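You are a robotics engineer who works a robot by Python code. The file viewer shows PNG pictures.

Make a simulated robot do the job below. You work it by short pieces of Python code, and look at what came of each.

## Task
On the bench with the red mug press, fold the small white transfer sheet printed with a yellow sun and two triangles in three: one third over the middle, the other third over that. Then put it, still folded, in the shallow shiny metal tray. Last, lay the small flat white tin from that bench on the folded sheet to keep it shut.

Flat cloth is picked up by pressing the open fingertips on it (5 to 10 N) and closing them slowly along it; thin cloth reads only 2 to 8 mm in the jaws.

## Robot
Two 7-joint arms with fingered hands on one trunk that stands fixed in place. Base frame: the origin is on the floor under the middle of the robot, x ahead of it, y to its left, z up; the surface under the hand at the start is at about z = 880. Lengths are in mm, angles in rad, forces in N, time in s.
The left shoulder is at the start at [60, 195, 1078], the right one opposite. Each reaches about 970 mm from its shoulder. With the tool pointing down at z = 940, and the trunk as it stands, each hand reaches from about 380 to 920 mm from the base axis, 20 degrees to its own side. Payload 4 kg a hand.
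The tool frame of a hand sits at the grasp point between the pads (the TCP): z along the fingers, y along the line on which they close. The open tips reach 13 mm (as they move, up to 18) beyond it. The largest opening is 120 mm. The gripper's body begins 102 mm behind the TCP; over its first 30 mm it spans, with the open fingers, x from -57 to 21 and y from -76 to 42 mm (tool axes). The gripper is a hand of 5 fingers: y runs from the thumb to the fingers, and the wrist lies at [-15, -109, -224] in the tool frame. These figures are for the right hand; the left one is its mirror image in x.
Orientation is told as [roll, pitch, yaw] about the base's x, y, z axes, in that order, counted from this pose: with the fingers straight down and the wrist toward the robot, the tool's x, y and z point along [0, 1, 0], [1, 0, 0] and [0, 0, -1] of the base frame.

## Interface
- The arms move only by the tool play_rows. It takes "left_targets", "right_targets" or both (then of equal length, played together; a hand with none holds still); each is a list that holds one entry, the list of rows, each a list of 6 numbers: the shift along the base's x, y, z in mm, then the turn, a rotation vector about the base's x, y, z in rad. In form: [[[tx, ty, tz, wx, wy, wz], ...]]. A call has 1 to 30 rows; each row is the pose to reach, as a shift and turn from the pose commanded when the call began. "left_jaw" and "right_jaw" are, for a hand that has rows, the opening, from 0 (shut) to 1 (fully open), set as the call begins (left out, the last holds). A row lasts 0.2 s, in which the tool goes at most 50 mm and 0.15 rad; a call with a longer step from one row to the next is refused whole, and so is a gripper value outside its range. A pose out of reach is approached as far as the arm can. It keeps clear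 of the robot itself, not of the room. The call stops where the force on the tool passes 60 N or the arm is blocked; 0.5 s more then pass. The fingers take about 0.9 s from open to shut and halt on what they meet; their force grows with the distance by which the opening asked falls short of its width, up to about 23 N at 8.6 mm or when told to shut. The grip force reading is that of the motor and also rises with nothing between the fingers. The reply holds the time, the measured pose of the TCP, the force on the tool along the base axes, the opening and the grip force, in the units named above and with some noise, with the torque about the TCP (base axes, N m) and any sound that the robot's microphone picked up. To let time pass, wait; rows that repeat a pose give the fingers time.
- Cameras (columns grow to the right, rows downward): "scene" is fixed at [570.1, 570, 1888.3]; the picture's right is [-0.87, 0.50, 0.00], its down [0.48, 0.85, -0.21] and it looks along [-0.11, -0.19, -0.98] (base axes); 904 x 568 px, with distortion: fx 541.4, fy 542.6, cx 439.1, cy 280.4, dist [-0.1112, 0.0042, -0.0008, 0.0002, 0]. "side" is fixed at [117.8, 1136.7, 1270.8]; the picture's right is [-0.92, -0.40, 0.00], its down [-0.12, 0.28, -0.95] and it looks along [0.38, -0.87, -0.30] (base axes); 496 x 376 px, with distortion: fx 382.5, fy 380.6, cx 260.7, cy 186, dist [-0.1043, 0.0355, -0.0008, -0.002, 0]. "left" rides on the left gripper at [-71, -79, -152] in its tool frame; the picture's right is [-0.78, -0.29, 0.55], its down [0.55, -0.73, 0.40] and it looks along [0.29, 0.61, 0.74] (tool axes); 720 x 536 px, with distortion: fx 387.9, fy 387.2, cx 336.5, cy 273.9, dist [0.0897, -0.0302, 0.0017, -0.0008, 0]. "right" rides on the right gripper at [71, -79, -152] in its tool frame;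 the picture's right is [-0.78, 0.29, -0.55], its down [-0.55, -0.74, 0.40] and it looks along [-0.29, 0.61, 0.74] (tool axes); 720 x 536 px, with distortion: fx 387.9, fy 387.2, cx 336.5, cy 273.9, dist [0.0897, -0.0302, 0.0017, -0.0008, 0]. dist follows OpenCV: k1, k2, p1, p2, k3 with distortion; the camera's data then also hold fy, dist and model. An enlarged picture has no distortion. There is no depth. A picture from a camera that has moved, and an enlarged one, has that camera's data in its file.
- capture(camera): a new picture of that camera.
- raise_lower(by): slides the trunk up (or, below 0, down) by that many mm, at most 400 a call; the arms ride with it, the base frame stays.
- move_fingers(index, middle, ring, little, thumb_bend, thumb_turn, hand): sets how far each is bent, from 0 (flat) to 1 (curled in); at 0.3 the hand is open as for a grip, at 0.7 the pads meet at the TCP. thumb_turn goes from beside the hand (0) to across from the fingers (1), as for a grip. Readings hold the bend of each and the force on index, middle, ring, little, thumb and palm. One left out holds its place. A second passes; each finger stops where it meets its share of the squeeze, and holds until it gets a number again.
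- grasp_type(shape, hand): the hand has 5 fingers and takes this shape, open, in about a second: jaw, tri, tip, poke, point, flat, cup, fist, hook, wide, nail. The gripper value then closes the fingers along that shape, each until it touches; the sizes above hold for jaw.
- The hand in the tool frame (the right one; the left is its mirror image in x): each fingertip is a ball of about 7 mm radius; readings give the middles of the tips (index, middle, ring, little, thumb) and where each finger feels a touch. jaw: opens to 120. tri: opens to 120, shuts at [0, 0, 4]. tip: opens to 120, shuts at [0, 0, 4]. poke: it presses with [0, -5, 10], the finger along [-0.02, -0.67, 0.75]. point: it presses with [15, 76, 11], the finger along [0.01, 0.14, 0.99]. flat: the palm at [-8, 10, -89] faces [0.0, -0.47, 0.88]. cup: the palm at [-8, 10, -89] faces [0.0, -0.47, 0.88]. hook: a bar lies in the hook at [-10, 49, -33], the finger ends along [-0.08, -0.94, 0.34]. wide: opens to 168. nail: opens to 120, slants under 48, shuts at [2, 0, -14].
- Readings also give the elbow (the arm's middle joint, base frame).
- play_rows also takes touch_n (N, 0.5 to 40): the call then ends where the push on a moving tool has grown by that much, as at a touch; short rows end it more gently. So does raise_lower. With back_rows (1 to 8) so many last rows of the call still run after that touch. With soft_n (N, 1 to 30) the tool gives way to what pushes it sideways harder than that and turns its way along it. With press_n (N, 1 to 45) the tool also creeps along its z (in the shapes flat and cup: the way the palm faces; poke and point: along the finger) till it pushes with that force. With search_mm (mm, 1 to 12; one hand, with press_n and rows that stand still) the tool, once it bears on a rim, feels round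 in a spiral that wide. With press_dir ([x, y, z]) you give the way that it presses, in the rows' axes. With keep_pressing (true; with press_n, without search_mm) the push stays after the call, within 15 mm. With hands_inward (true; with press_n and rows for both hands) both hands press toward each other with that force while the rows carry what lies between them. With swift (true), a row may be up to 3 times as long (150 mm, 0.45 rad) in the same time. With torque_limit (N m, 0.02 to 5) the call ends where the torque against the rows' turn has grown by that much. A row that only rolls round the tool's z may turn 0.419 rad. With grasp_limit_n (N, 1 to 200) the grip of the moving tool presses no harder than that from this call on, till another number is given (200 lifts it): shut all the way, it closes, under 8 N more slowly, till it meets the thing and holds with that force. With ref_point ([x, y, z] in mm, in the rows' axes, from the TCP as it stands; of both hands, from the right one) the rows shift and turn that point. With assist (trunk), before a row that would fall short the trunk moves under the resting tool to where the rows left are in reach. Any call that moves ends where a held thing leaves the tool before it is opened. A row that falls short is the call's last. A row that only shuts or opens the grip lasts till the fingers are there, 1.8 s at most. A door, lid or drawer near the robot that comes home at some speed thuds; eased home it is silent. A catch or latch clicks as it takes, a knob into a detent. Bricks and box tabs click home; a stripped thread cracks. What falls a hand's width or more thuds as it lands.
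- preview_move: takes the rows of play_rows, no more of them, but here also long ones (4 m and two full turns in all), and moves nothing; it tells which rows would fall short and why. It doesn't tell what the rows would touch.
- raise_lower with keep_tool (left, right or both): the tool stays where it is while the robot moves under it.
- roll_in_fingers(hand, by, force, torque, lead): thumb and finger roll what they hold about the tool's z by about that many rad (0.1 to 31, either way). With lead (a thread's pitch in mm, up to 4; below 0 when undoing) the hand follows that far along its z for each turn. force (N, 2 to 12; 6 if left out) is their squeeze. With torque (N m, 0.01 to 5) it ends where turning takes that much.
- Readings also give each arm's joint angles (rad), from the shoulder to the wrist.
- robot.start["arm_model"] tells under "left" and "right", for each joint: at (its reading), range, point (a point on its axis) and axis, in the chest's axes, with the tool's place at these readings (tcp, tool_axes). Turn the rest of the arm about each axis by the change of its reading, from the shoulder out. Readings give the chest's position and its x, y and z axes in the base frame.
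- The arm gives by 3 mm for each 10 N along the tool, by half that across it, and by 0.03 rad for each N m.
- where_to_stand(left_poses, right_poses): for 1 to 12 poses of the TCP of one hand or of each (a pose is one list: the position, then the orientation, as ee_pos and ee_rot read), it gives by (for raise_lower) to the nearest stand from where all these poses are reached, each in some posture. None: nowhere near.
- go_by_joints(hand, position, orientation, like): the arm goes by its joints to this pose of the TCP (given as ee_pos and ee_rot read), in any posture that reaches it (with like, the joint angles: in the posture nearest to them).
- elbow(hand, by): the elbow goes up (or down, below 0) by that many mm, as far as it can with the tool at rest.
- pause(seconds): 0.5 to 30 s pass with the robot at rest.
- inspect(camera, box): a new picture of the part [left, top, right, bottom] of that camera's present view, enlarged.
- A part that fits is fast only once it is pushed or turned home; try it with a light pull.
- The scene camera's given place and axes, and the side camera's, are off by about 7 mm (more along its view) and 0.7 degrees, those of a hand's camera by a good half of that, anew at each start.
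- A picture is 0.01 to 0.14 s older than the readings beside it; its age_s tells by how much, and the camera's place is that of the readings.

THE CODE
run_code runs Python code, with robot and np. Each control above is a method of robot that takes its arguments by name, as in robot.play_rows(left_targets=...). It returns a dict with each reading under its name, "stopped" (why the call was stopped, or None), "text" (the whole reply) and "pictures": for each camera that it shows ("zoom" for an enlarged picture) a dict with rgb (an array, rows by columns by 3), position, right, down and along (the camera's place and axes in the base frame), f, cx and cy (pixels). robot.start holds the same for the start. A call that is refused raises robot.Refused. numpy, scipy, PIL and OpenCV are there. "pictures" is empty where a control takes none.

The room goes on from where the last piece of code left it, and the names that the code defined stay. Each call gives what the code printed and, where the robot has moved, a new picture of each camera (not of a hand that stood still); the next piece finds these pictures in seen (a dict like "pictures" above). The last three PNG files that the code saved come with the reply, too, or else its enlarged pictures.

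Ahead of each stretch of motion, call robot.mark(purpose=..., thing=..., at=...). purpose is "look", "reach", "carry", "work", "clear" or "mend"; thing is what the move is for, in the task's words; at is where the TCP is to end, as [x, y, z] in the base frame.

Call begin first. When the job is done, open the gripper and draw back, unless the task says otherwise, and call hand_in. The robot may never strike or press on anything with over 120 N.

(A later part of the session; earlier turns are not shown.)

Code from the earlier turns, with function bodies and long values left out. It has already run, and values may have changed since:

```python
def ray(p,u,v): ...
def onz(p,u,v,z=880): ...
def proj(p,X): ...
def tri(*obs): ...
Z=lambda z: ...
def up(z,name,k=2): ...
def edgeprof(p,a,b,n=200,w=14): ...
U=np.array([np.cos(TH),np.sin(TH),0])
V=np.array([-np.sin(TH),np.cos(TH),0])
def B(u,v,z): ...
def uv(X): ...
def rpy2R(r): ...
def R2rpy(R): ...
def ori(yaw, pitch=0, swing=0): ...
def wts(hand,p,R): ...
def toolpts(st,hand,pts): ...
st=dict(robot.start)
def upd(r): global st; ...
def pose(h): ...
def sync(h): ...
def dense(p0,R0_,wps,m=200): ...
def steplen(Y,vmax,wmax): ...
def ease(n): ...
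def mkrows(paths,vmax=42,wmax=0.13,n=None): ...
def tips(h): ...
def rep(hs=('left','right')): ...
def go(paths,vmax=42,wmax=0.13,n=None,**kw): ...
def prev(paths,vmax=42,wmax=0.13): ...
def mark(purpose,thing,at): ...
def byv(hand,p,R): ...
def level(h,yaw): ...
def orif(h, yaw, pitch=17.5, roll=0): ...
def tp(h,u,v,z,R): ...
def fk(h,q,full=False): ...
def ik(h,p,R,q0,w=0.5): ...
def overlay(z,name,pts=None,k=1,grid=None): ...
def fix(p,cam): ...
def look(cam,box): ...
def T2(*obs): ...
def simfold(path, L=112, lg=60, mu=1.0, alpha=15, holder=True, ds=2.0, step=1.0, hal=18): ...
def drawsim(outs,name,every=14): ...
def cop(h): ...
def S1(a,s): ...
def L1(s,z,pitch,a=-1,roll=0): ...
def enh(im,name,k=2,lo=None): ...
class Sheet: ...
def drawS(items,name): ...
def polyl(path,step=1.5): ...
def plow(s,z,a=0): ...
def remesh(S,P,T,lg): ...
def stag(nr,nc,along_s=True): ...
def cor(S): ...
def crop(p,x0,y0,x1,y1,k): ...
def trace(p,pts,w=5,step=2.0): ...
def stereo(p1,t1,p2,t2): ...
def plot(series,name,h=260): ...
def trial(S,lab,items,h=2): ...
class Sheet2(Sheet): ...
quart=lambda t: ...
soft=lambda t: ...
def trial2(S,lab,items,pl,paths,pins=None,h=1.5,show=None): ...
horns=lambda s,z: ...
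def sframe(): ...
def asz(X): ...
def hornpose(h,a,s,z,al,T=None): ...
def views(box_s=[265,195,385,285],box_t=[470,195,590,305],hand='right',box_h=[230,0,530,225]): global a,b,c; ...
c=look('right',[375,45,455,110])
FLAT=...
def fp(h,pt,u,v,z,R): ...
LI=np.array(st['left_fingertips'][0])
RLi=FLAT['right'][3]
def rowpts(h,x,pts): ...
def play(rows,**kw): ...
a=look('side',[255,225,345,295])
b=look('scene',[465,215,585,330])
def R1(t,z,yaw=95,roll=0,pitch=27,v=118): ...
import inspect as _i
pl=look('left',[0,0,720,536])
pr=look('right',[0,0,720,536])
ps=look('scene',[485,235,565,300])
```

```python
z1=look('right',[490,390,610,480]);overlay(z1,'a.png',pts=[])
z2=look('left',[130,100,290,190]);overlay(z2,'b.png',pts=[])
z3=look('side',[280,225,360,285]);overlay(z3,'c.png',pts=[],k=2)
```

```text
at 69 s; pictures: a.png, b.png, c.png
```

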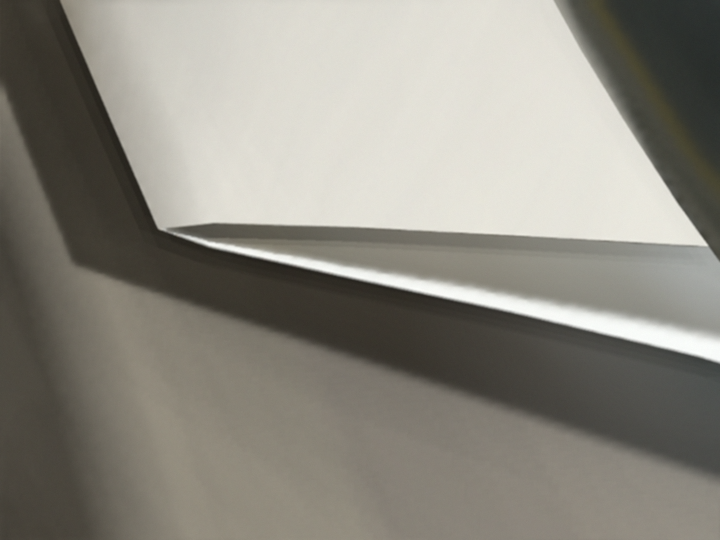

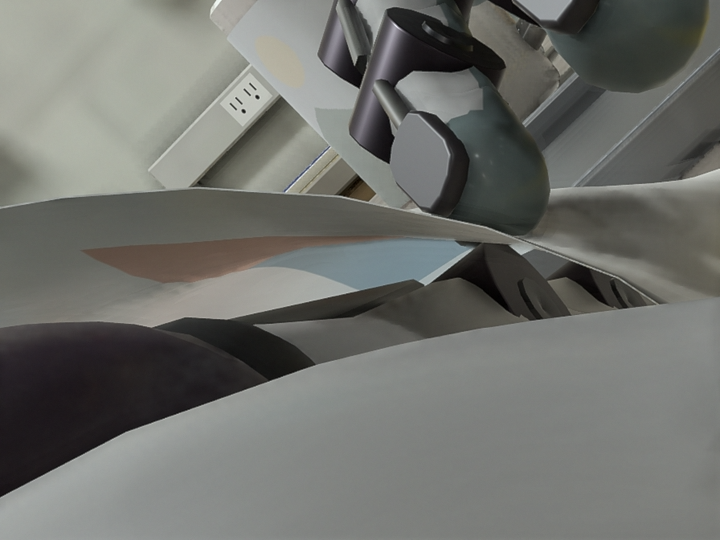

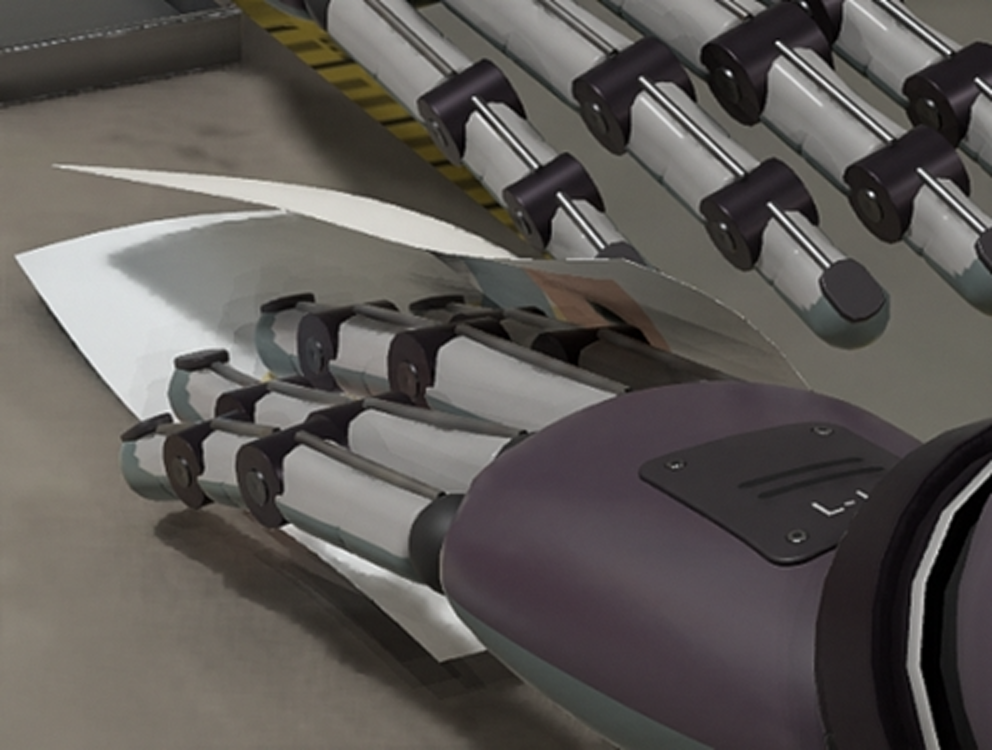

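```python
P=[R1(70,45,roll=-18,v=123),R1(45,48,roll=-18,v=123)]
prev({'right':P},vmax=10)
mark('mend','transfer sheet',P[-1][0])
r=go({'right':P},vmax=10)
rep()
views([265,195,385,285],[470,195,590,305],'right',[420,300,720,525])
```

```text
7 every row is in reach
right fingertips at the last pose, as now bent (base frame): [[179.0, 381.0, 948.0], [183.0, 406.0, 940.0], [206.0, 414.0, 934.0], [242.0, 413.0, 929.0], [197.0, 326.0, 963.0]]
t 71.1 stopped None
left uvz [527. 180. 822.] rot [0.019, -0.354, -0.806] F [0.4 0.3 5.1] open 196.8 ff [0.0, 0.0, 0.0, 0.1, 0.1, 0.0]
   tips [[512.0, 78.9, 887.4], [535.3, 65.0, 886.2], [557.2, 76.3, 886.4], [581.2, 104.2, 892.8], [402.9, 259.4, 901.6]]
right uvz [394.4  49.6 870. ] rot [0.345, -0.448, 2.286] F [0.4 0.2 0.4] open 0.0 ff [0.0, 0.0, 0.0, 0.0, 0.0, 0.0]
   tips [[399.3, 142.2, 946.4], [418.7, 156.8, 939.2], [440.1, 147.4, 933.3], [467.0, 122.3, 928.2], [372.0, 91.6, 961.4]]
at 71 s; pictures: scene, right, side, a.png, b.png, c.png
```

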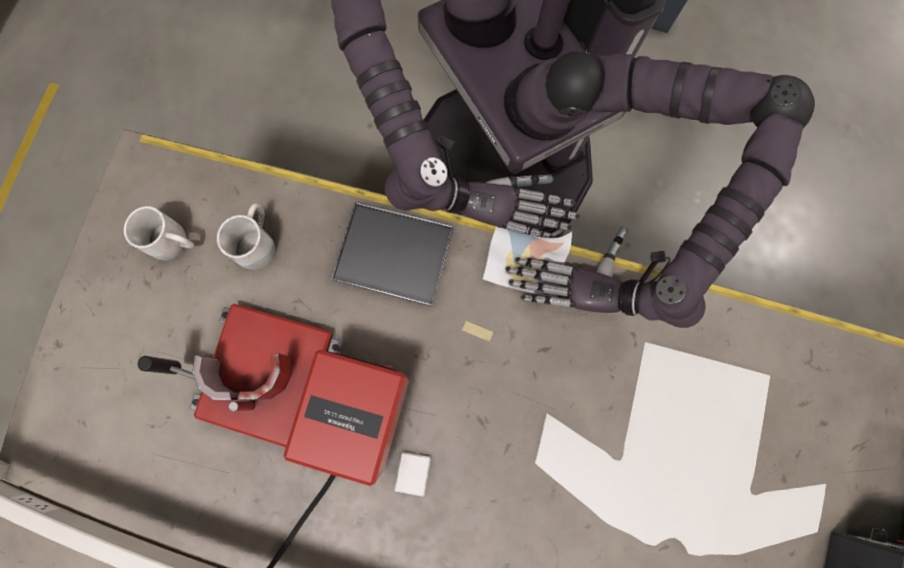

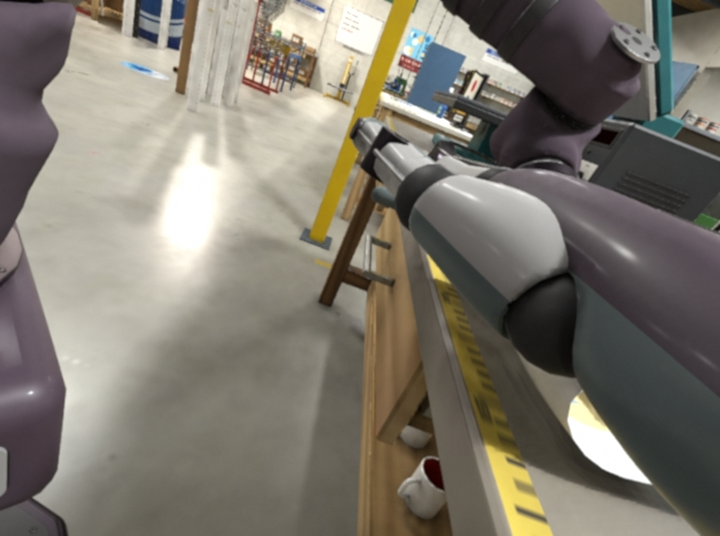

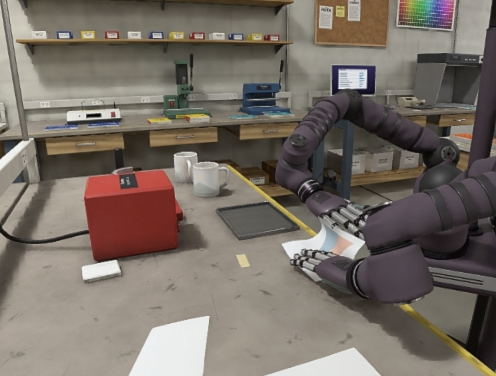

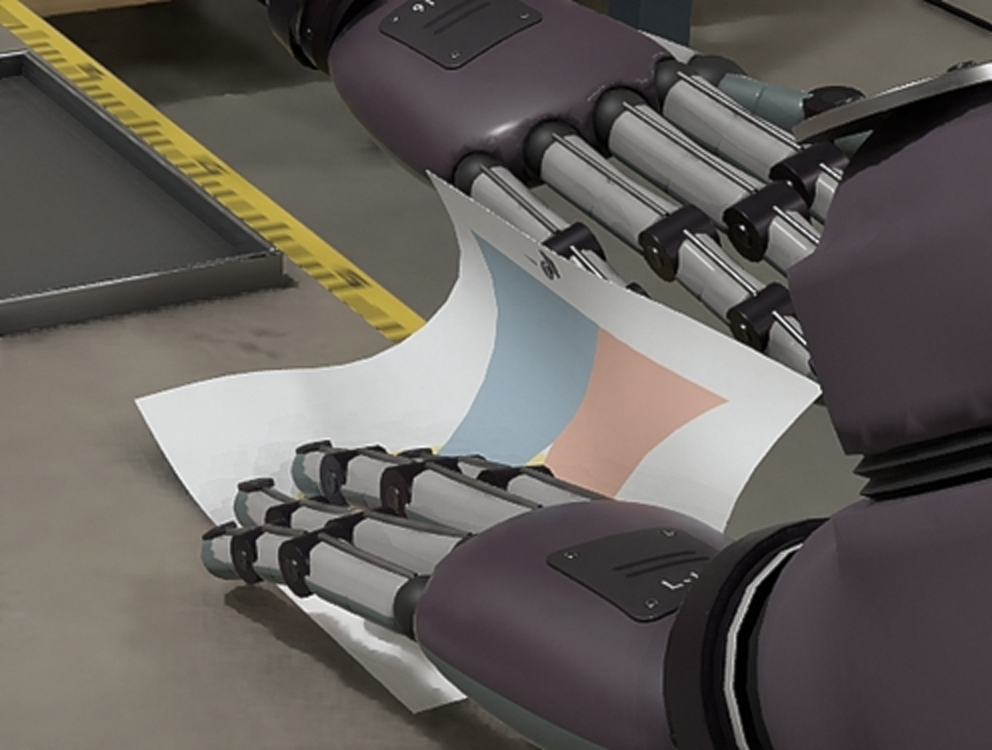

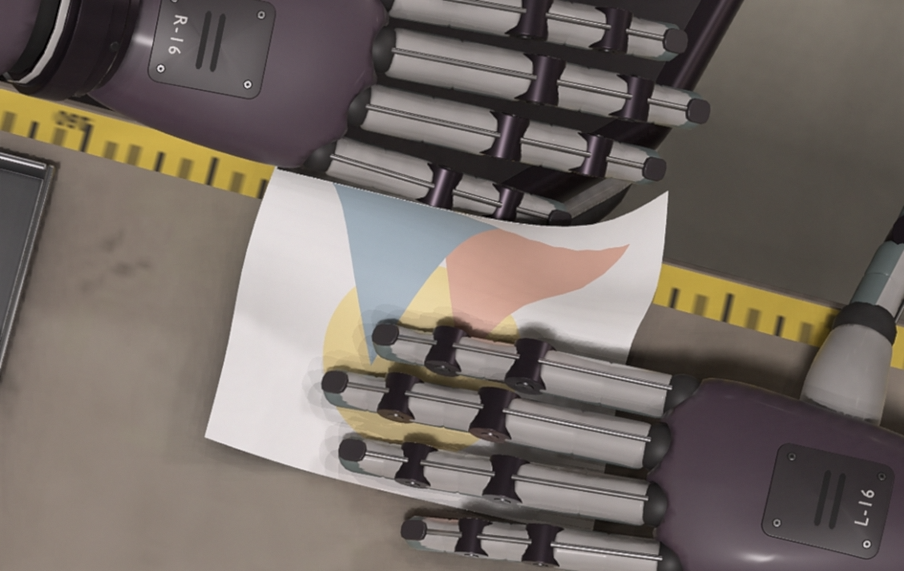

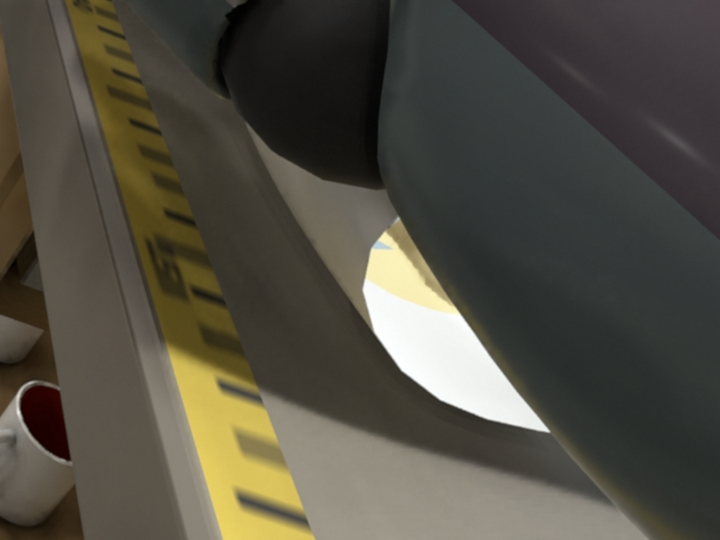

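```python
print('flapR',T2((b,275,168),(a,428/2,171/2)))
print('flapL',T2((b,668,191),(a,821/2,388/2)))
print('farR',T2((b,205,437),(a,135/2,400/2)))
z3=look('side',[275,205,365,273]);overlay(z3,'c.png',pts=[],k=2)
ps=look('scene',[480,220,580,295]);overlay(ps,'b.png',pts=[])
pl=look('left',[100,0,400,225]);overlay(pl,'a.png',pts=[])
```

```text
flapR (array([478.1,  20.3, 947. ]), [0.9, 0.9])
flapL (array([446.4, 157.9, 937.9]), [0.8, 0.8])
farR (array([566.8,  21.5, 893.2]), [0.6, 0.6])
at 71 s; pictures: c.png, b.png, a.png
```

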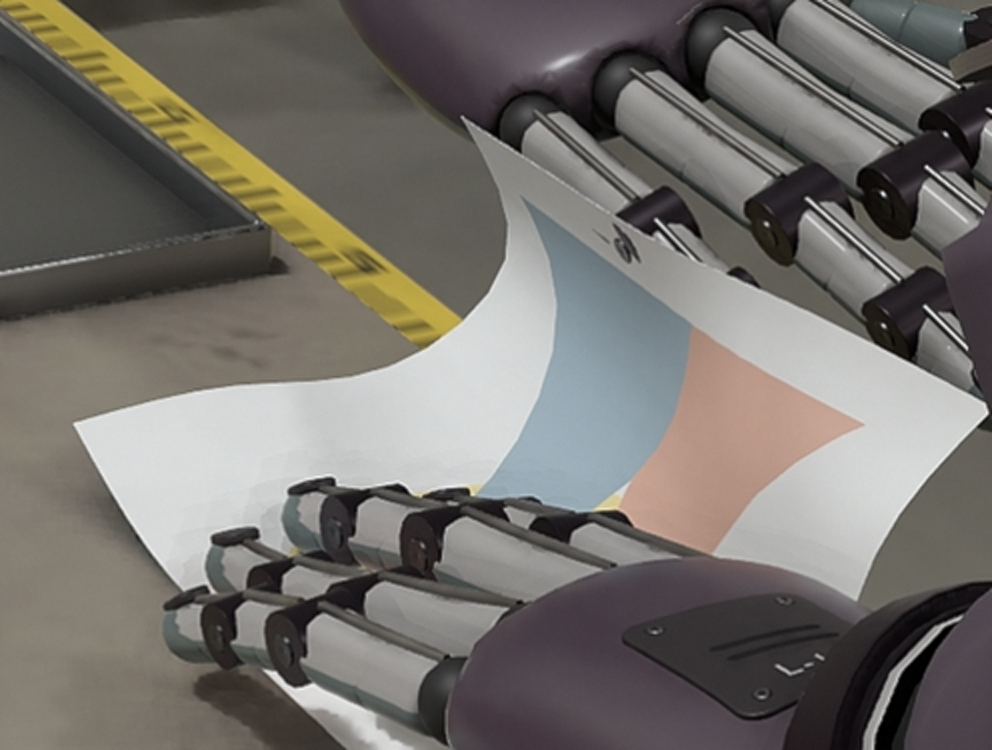

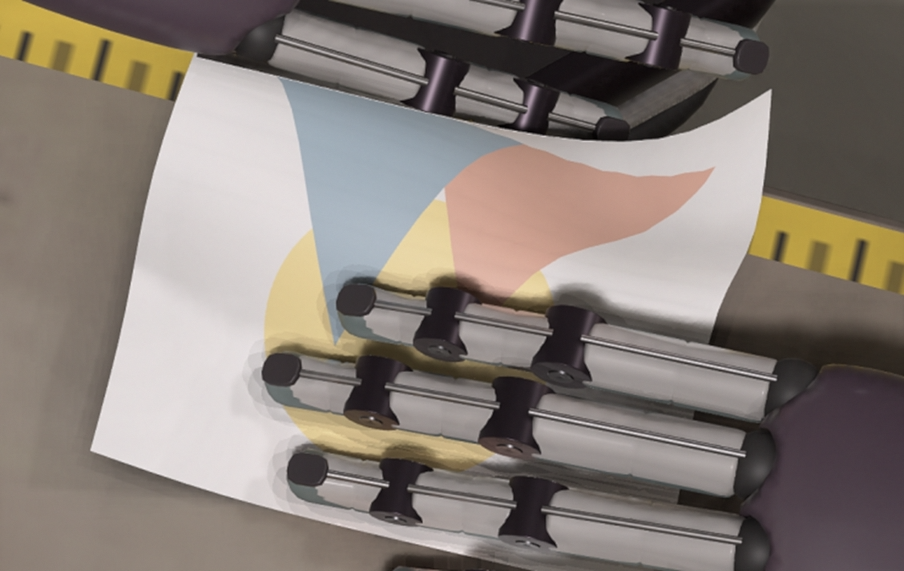

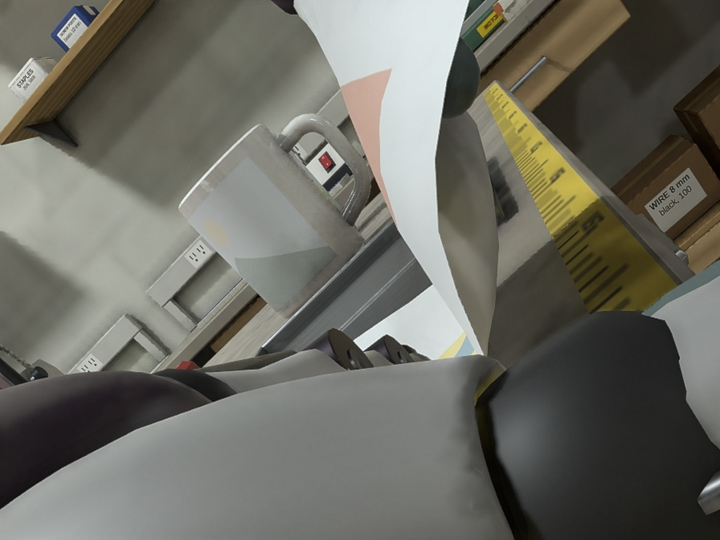

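```python
ts=trace(ps,[(91,451),(113,375),(130,290),(143,225),(160,160),(178,100),(196,55)],w=6)
tz=trace(z3,np.array([(73,423),(150,400),(230,385),(300,381),(360,374),(420,352),(465,320),(497,280),(508,230),(500,185),(485,152),(462,116)])/2,w=3,step=1)
E=stereo(z3,tz[::10],ps,ts)
print(np.round(E,1))
E=E[~np.isnan(E[:,0])];print(np.linalg.norm(np.diff(E,axis=0),axis=1).sum())
```

```text
[[566.2  20.9 893.3]
 [561.8  20.9 893.8]
 [557.5  21.  894.3]
 [553.1  20.9 894.7]
 [548.8  20.9 895.1]
 [544.3  20.9 895.3]
 [539.8  20.8 895.4]
 [535.2  20.6 895.3]
 [530.5  20.5 895.2]
 [525.8  20.2 894.6]
 [520.9  19.9 893.9]
 [516.1  19.6 893.2]
 [511.2  19.3 892.2]
 [506.3  19.  891.8]
 [501.4  18.8 891.4]
 [496.9  18.7 891.7]
 [492.2  18.6 892.1]
 [487.9  18.7 893.4]
 [483.8  18.8 894.7]
 [480.1  19.  896.8]
 [476.5  19.3 899.1]
 [473.3  19.5 901.9]
 [470.3  19.8 905. ]
 [468.3  20.2 908.5]
 [467.1  21.2 912.7]
 [  nan   nan   nan]
 [  nan   nan   nan]
 [  nan   nan   nan]
 [  nan   nan   nan]
 [  nan   nan   nan]
 [  nan   nan   nan]
 [  nan   nan   nan]]
108.9277089721901
at 71 s; pictures: none, as the robot has not moved
```

```python
z1=look('right',[545,385,675,483]);overlay(z1,'a.png',pts=[],k=2)
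z2=look('left',[235,0,355,160]);overlay(z2,'b.png',pts=[],k=2)
z4=look('side',[305,210,345,250]);overlay(z4,'c.png',pts=[],k=2)
def onv(p,x,y,v):
    o,d=ray(p,x,y); return uv(o+d*(v-o@V)/(d@V))
```

```text
at 71 s; pictures: a.png, b.png, c.png
```

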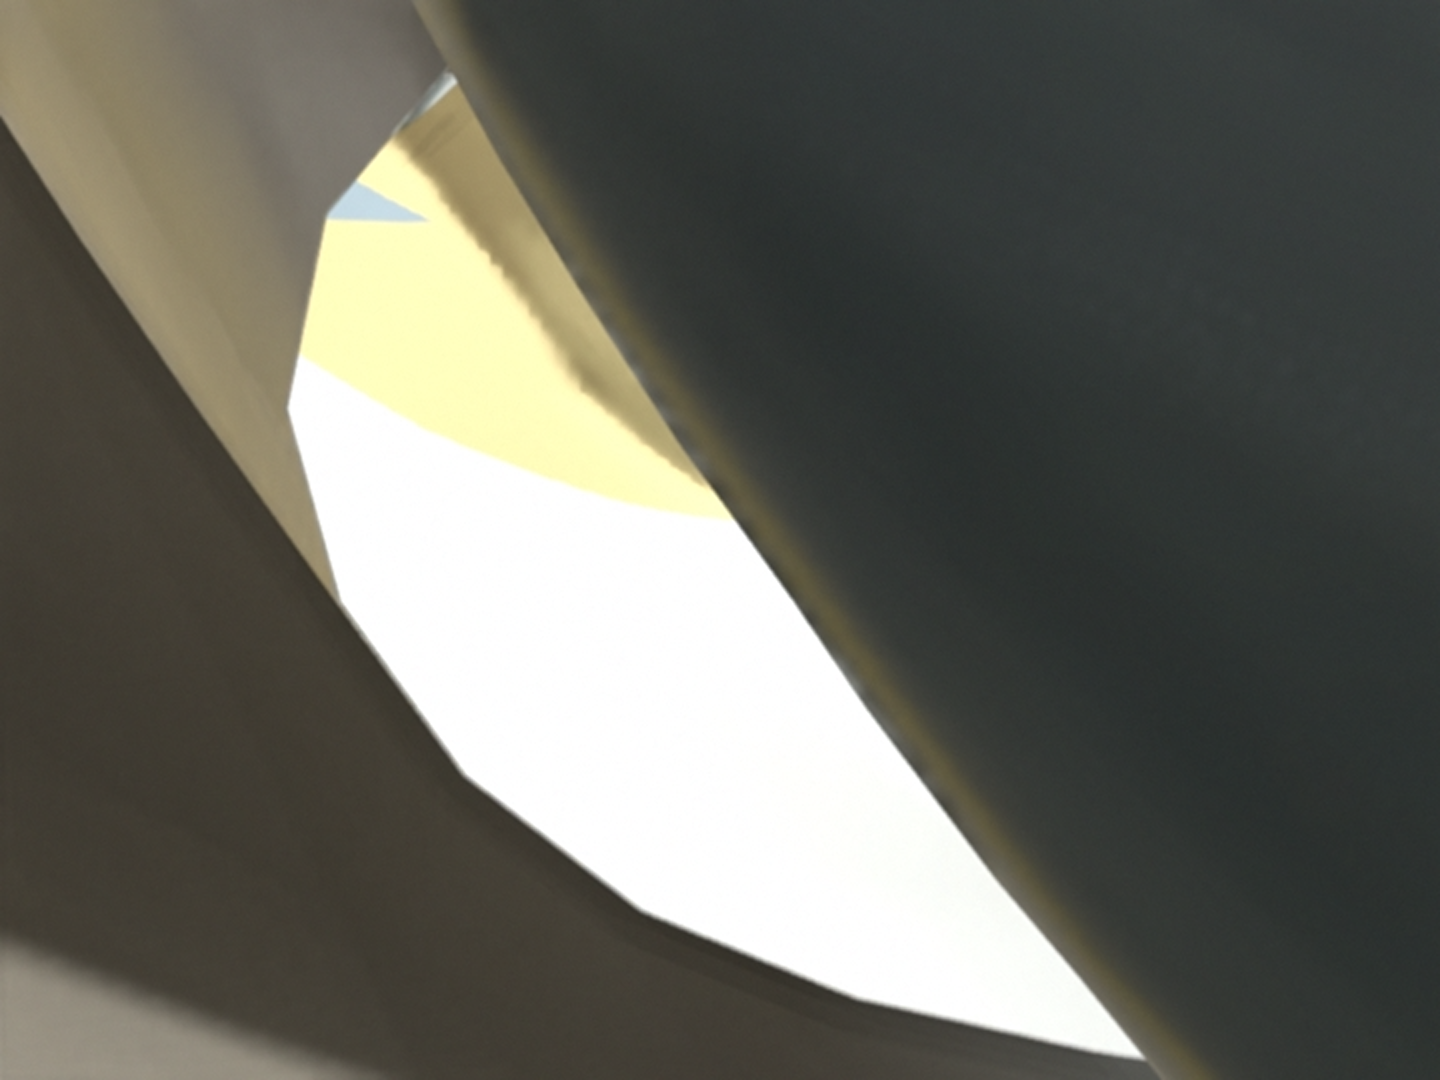

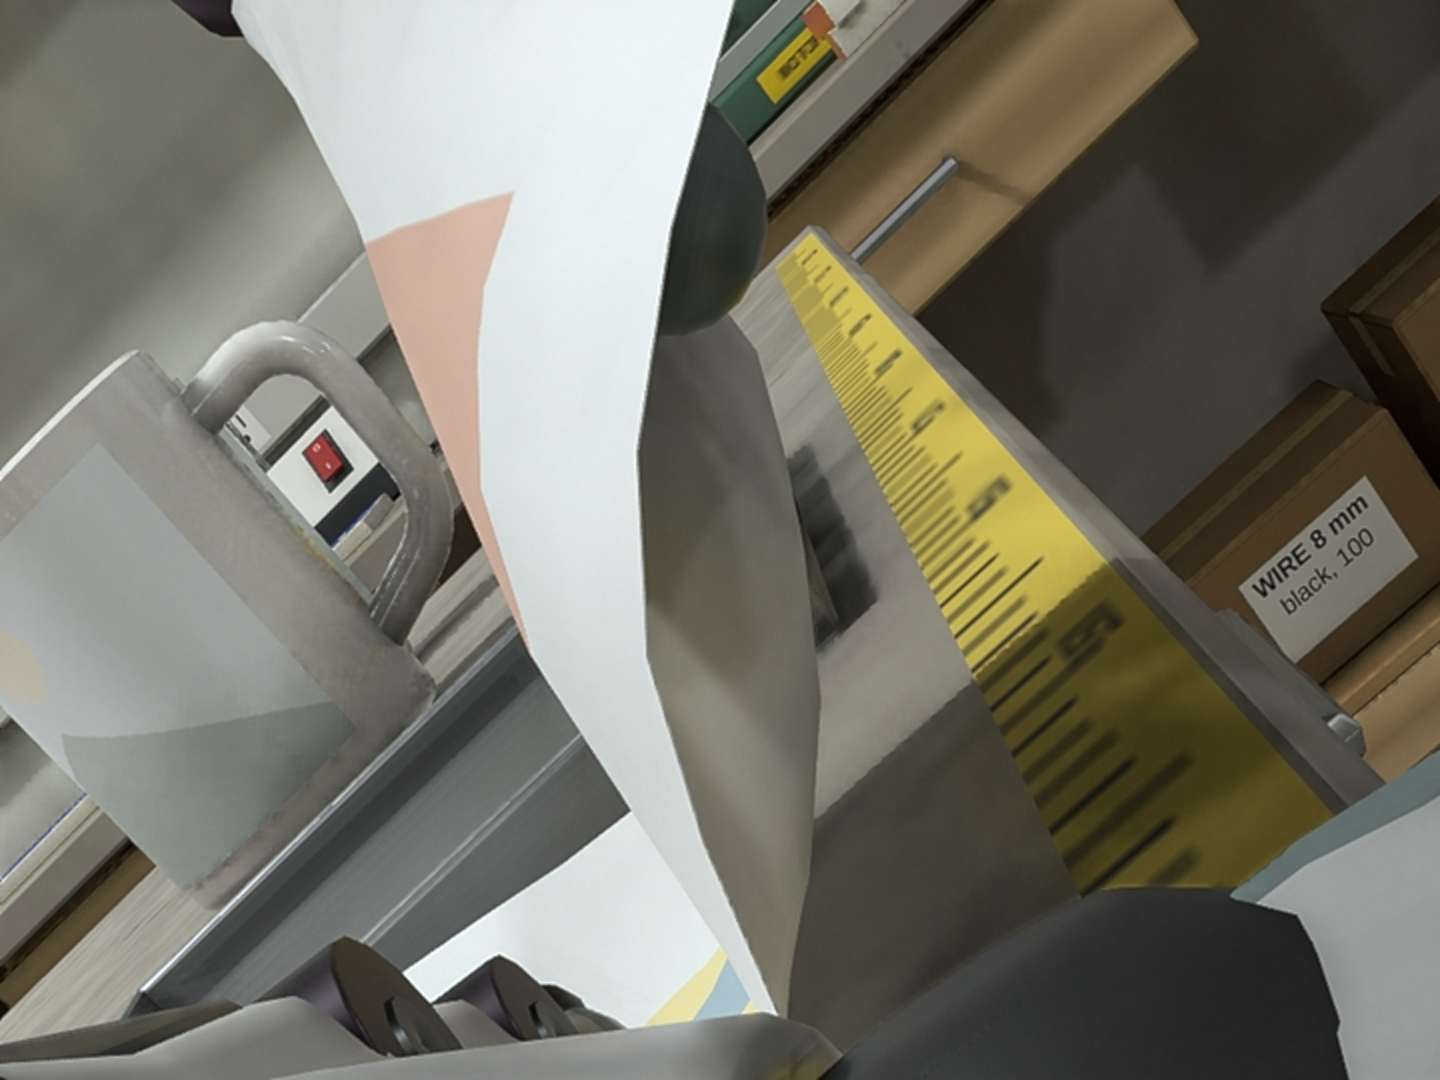

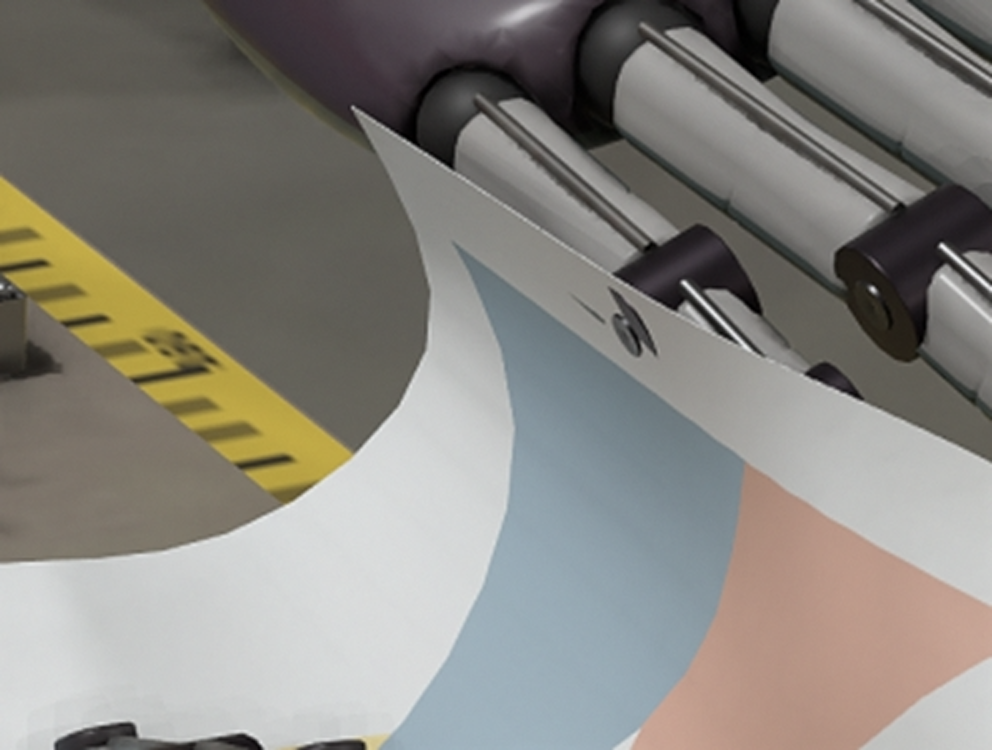

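```python
q=np.array([(328,217),(287,408),(341,603),(464,775),(640,910),(858,999),(1112,1054)])/2
for v_ in (17,20):
    X=np.array([onv(z1,*x,v_) for x in q]);print(X);d=np.diff(X,axis=0);print(np.linalg.norm(d,axis=1).round(1),np.degrees(np.arctan2(-d[:,2],d[:,0])).round(0))
q=np.array([(354,106),(386,165),(413,228),(430,290),(426,350),(398,406),(352,456),(292,500),(228,533),(162,551),(85,559)])/2
X=np.array([onv(z4,*x,20) for x in q]);print(X);d=np.diff(X,axis=0);print(np.linalg.norm(d,axis=1).round(1),np.degrees(np.arctan2(-d[:,2],d[:,0])).round(0))
```

```text
[[471.1  17.  916.6]
 [474.7  17.  909.2]
 [481.2  17.  902.6]
 [489.4  17.  897.6]
 [498.3  17.  894.7]
 [507.2  17.  894.2]
 [516.1  17.  895.7]]
[8.2 9.3 9.6 9.4 8.9 9. ] [64. 45. 31. 18.  3. -9.]
[[473.8  20.  914.7]
 [477.5  20.  907.1]
 [484.2  20.  900.4]
 [492.6  20.  895.2]
 [501.8  20.  892.2]
 [510.9  20.  891.8]
 [520.1  20.  893.3]]
[8.4 9.5 9.9 9.6 9.2 9.3] [64. 45. 31. 18.  3. -9.]
[[477.4  20.  947.4]
 [472.5  20.  938.9]
 [468.2  20.  929.8]
 [465.4  20.  921.1]
 [465.5  20.  913. ]
 [469.1  20.  906. ]
 [475.3  20.  900.2]
 [483.5  20.  895.6]
 [492.3  20.  892.6]
 [501.5  20.  891.8]
 [512.2  20.  892.5]]
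[ 9.8 10.   9.2  8.1  7.9  8.5  9.4  9.3  9.2 10.7] [120. 115. 108.  89.  63.  43.  29.  19.   5.  -4.]
at 71 s; pictures: none, as the robot has not moved
```

```python
P=[R1(58,42,roll=-16,v=123),R1(63,30,roll=-13,v=123)]
mark('work','transfer sheet',P[-1][0])
r=go({'right':P},vmax=7)
rep()
views([265,195,385,285],[470,195,590,305],'right',[450,330,690,510])
```

```text
t 73.4 stopped None
left uvz [527. 180. 822.] rot [0.019, -0.354, -0.806] F [-0.1 -0.1  6.5] open 196.8 ff [0.0, 0.0, 0.0, 0.1, 0.1, 0.1]
   tips [[512.0, 78.9, 887.4], [535.3, 65.0, 886.2], [557.2, 76.3, 886.4], [581.2, 104.2, 892.8], [402.9, 259.4, 901.6]]
right uvz [416.   51.1 849.9] rot [0.244, -0.467, 2.333] F [-0.5  0.4  2.8] open 0.0 ff [0.0, 0.1, 0.1, 0.0, 0.0, 0.1]
   tips [[413.5, 142.5, 927.8], [433.5, 157.3, 922.6], [455.4, 148.0, 918.5], [481.0, 123.3, 916.5], [385.2, 91.7, 939.4]]
at 74 s; pictures: scene, right, side, a.png, b.png, c.png
```

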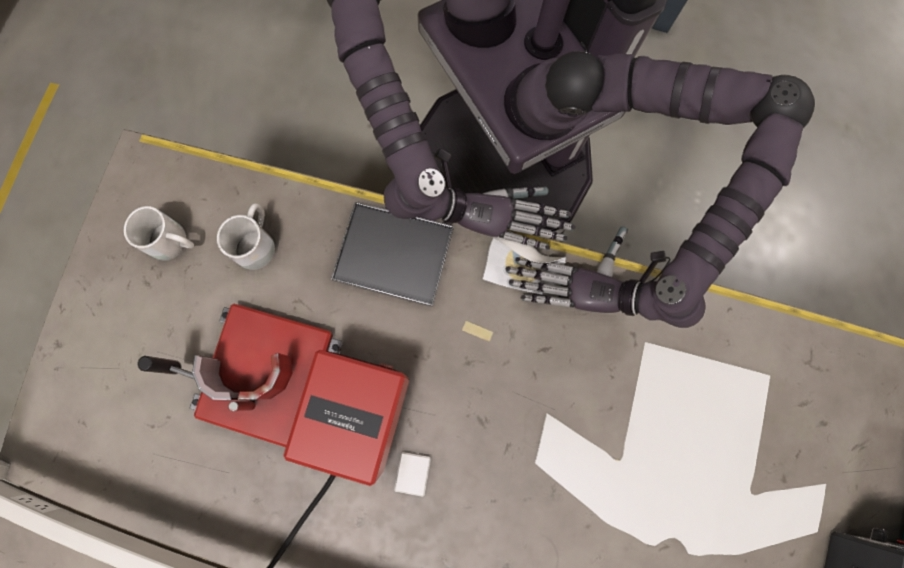

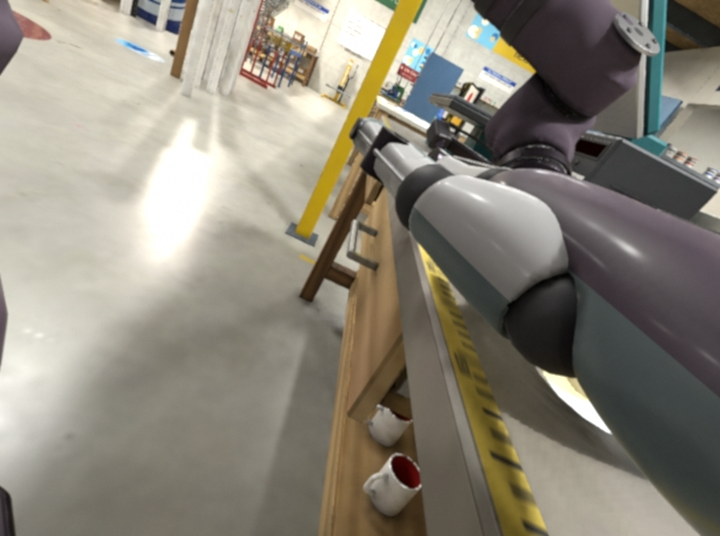

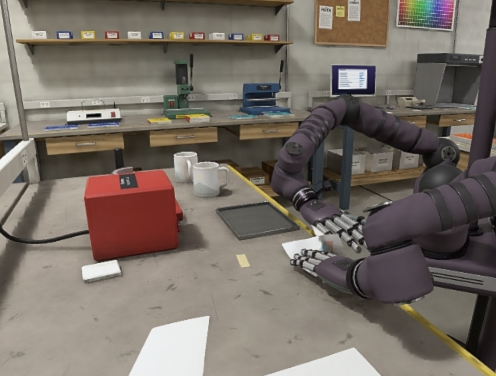

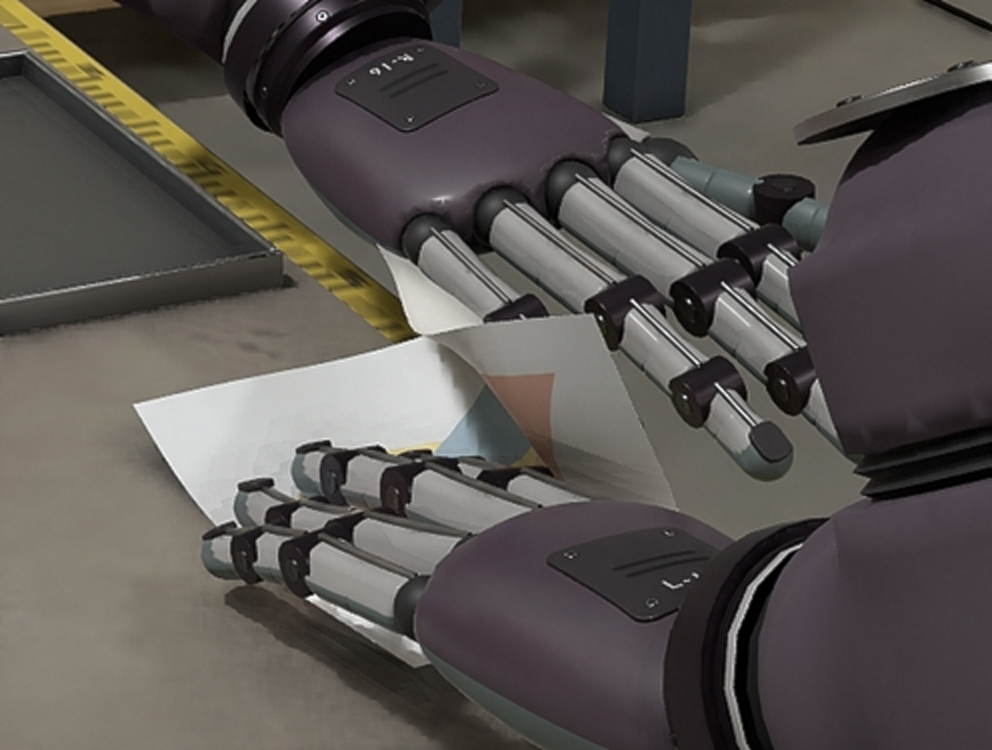

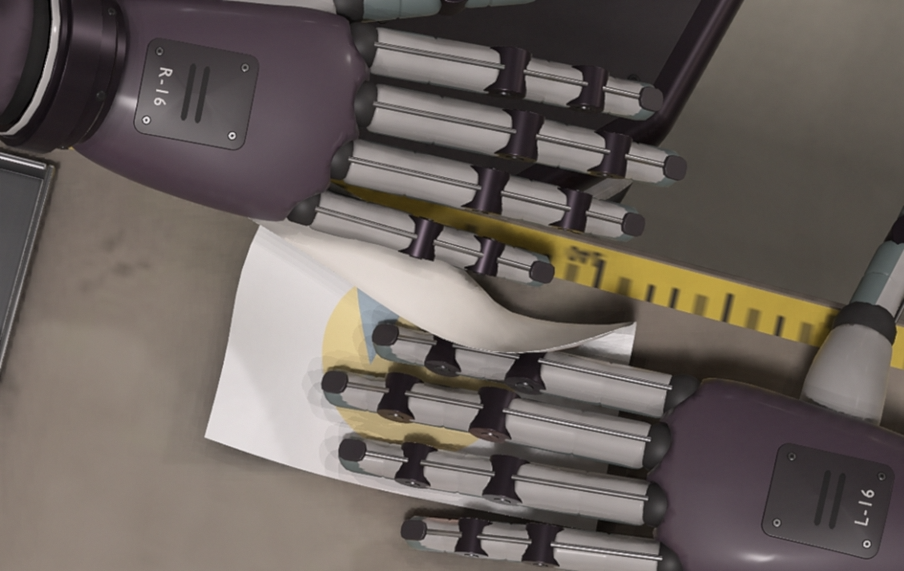

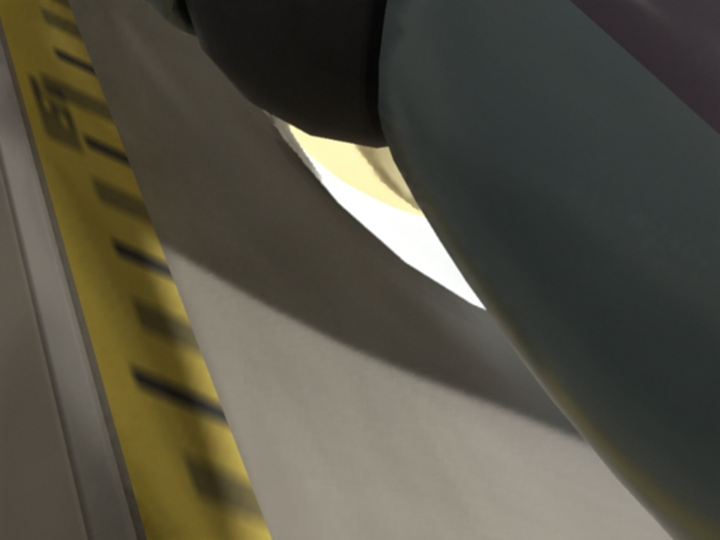

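```python
z3=look('side',[280,210,360,270]);overlay(z3,'c.png',pts=[],k=2)
ps=look('scene',[485,228,565,288]);overlay(ps,'b.png',pts=[])
pl=look('left',[100,0,400,225]);overlay(pl,'a.png',pts=[])
print('flapL',T2((b,635,322),(a,590/2,314/2)))
print('flapR',T2((b,250,220),(a,378/2,245/2)))
```

```text
flapL (array([507.4, 151.5, 965.6]), [1.0, 1.0])
flapR (array([491.6,  16.9, 925.3]), [1.4, 1.4])
at 74 s; pictures: c.png, b.png, a.png
```

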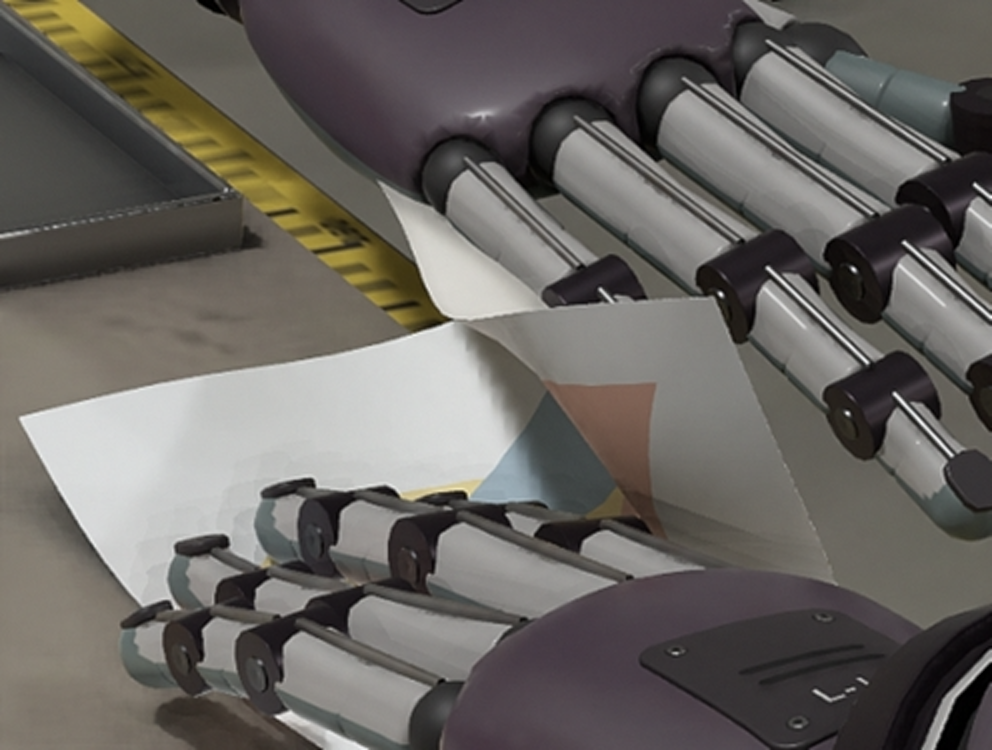

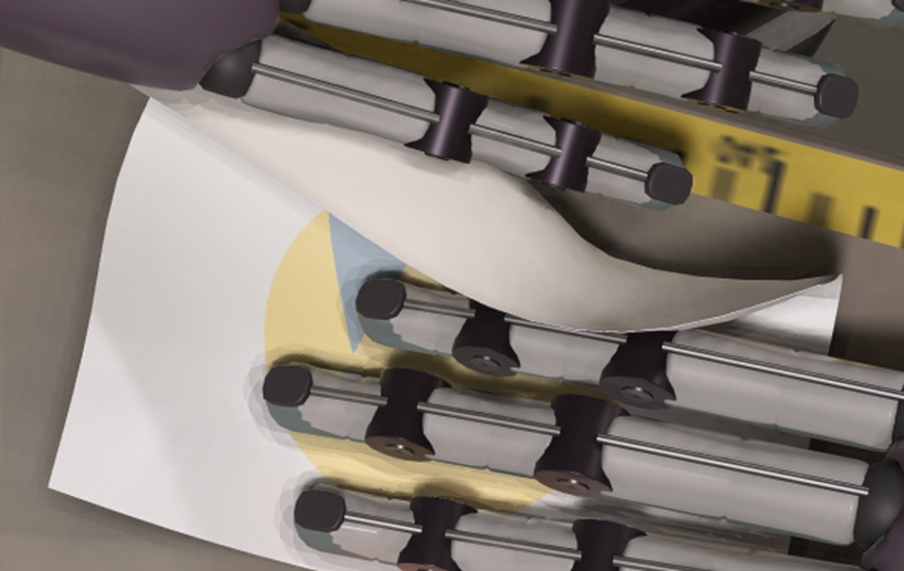

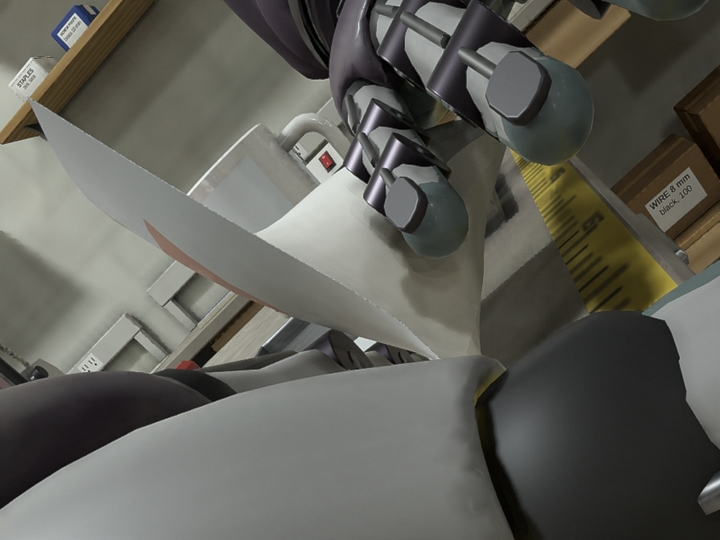

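```python
print(FLAT, RLi, LI)
import time,os; print(os.cpu_count())
```

```text
{'right': array([[ 12.2, 117.3, -26.1],
       [-11.1, 128.5, -20.3],
       [-33.3, 119.4, -25.4],
       [-57.1,  94.3, -39.7],
       [ 45.8,  75.9, -52.5]])} [-57.1  94.3 -39.7] [-12.  116.8 -25.5]
2
at 74 s; pictures: none, as the robot has not moved
```

```python
pb=b
def totool(h,X):
    p,R=pose(h); return R.T@(B(*X)-p)
obs={'lit MCP':((ps,232,68),(z3,458/2,176/2)),'lit PIP':((ps,448,122),(z3,592/2,288/2)),'ring PIP':((ps,578,35),(z3,755/2,280/2)),'ring DIP':((ps,727,68),(z3,877/2,405/2)),'ring tip':((ps,835,95),(z3,975/2,495/2)),
 'ring MCP':((b,347,160),(z3,570/2,135/2)),'mid MCP':((b,368,103),(z3,680/2,95/2)),'idx MCP':((b,368,45),(z3,770/2,55/2)),'mid PIP':((b,525,135),(z3,890/2,262/2)),'idx PIP':((b,513,70),(z3,955/2,200/2))}
for k,o in obs.items():
    X,e=T2(*o);print(k,X,e,np.round(totool('right',X),1))
print(st['right_fingertips'],st['right_bend'])
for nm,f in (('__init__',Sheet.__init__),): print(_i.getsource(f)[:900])
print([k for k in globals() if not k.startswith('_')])
```

```text
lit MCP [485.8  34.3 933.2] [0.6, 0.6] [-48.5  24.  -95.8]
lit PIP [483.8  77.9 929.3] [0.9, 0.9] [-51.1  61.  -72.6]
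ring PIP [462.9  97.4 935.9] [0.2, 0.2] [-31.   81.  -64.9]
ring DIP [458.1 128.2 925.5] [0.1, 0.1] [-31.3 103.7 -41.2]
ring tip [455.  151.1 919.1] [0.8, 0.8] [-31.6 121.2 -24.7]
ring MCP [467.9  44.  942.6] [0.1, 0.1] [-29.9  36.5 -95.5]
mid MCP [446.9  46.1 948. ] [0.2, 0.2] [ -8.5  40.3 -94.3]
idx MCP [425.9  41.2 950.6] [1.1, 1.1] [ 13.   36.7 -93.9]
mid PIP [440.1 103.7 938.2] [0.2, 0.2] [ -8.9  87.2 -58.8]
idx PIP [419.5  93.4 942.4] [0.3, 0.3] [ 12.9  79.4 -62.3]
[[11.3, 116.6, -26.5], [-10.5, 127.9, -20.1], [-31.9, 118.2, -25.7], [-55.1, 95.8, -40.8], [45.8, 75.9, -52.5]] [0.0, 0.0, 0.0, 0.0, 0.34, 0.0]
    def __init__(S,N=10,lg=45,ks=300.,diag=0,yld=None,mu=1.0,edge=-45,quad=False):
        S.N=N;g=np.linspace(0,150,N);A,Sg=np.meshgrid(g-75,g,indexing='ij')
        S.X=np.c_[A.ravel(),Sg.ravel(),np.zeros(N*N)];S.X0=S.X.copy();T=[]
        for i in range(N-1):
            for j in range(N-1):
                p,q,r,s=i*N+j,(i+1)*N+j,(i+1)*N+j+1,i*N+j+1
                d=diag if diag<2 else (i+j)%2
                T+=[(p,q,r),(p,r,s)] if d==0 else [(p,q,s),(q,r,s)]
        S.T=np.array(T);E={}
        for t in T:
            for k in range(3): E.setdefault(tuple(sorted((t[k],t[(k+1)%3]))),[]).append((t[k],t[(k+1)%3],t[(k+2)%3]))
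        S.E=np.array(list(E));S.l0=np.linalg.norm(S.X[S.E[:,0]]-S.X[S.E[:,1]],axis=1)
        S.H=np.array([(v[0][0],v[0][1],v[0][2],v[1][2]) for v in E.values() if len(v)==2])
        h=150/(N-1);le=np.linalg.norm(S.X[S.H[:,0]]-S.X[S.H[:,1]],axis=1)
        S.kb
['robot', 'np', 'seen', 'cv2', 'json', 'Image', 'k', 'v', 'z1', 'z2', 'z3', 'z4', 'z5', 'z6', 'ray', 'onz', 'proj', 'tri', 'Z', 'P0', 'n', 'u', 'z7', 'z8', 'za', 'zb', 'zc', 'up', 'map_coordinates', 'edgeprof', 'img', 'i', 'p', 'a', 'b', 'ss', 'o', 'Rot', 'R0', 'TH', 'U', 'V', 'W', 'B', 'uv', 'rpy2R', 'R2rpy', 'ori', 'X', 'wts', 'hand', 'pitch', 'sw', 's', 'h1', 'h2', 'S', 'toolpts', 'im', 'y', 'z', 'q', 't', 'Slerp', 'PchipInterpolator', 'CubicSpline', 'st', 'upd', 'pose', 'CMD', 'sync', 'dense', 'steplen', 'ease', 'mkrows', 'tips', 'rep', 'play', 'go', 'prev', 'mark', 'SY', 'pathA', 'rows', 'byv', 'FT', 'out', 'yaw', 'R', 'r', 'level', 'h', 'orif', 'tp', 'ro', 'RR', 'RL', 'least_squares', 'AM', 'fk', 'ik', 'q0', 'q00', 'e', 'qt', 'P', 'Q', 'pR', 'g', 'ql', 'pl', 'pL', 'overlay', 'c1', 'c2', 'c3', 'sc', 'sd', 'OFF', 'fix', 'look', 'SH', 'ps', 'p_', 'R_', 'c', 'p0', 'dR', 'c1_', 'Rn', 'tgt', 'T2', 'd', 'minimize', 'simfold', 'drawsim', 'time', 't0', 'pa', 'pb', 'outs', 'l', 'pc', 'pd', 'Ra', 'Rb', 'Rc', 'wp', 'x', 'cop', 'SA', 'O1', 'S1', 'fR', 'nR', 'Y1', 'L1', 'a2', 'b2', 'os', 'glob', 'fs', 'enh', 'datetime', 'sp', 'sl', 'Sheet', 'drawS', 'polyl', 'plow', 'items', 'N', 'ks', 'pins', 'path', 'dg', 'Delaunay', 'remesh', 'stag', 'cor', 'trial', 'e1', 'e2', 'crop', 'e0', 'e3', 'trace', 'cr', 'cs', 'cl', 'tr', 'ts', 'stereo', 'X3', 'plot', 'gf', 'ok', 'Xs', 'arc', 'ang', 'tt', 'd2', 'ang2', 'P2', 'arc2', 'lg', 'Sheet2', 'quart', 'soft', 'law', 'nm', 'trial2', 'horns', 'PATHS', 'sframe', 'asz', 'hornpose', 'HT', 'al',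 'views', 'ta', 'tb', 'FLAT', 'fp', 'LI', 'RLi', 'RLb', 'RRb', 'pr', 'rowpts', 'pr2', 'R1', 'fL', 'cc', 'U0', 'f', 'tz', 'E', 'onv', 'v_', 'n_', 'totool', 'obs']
at 74 s; pictures: none, as the robot has not moved
```

```python
MCP=np.array([[13,36.7,-93.9],[-8.5,40.3,-94.3],[-30,36.5,-95.5],[-48.5,24,-95.8]])
TIP=np.array([[11.3,117.5,-26.5],[-10.7,128.5,-20.1],[-32,118.5,-25.4],[-56,94.3,-40]])
def hsph(h,fing=(0,1,2,3),palm=True,ds=7):
    out=[]
    for k in fing:
        L=np.linalg.norm(TIP[k]-MCP[k])
        for s in np.linspace(0,1,int(L/ds)+1):
            out.append([*(TIP[k]*(1-s)+MCP[k]*s+4*np.sin(np.pi*s)*np.array([0,.6,-.8])*.6),8+2*s])
    if palm:
        for s in np.arange(4,50,9):
            for x in (-42,-20,2): out.append([x,24-.88*s-.47*3,-95.8-.47*s+.88*3,15])
    out=np.array(out)
    if h=='left': out[:,0]*=-1
    return out
SU0,SV0=418.,19.
def simc(sph,pR):
    X=pR[0]+sph[:,:3]@pR[1].T
    return np.c_[X@U-SU0-75,X@V-SV0,X[:,2]-880.5,sph[:,3]]
class Sheet3(Sheet2):
    pass
```

```text
at 74 s; pictures: none, as the robot has not moved
```

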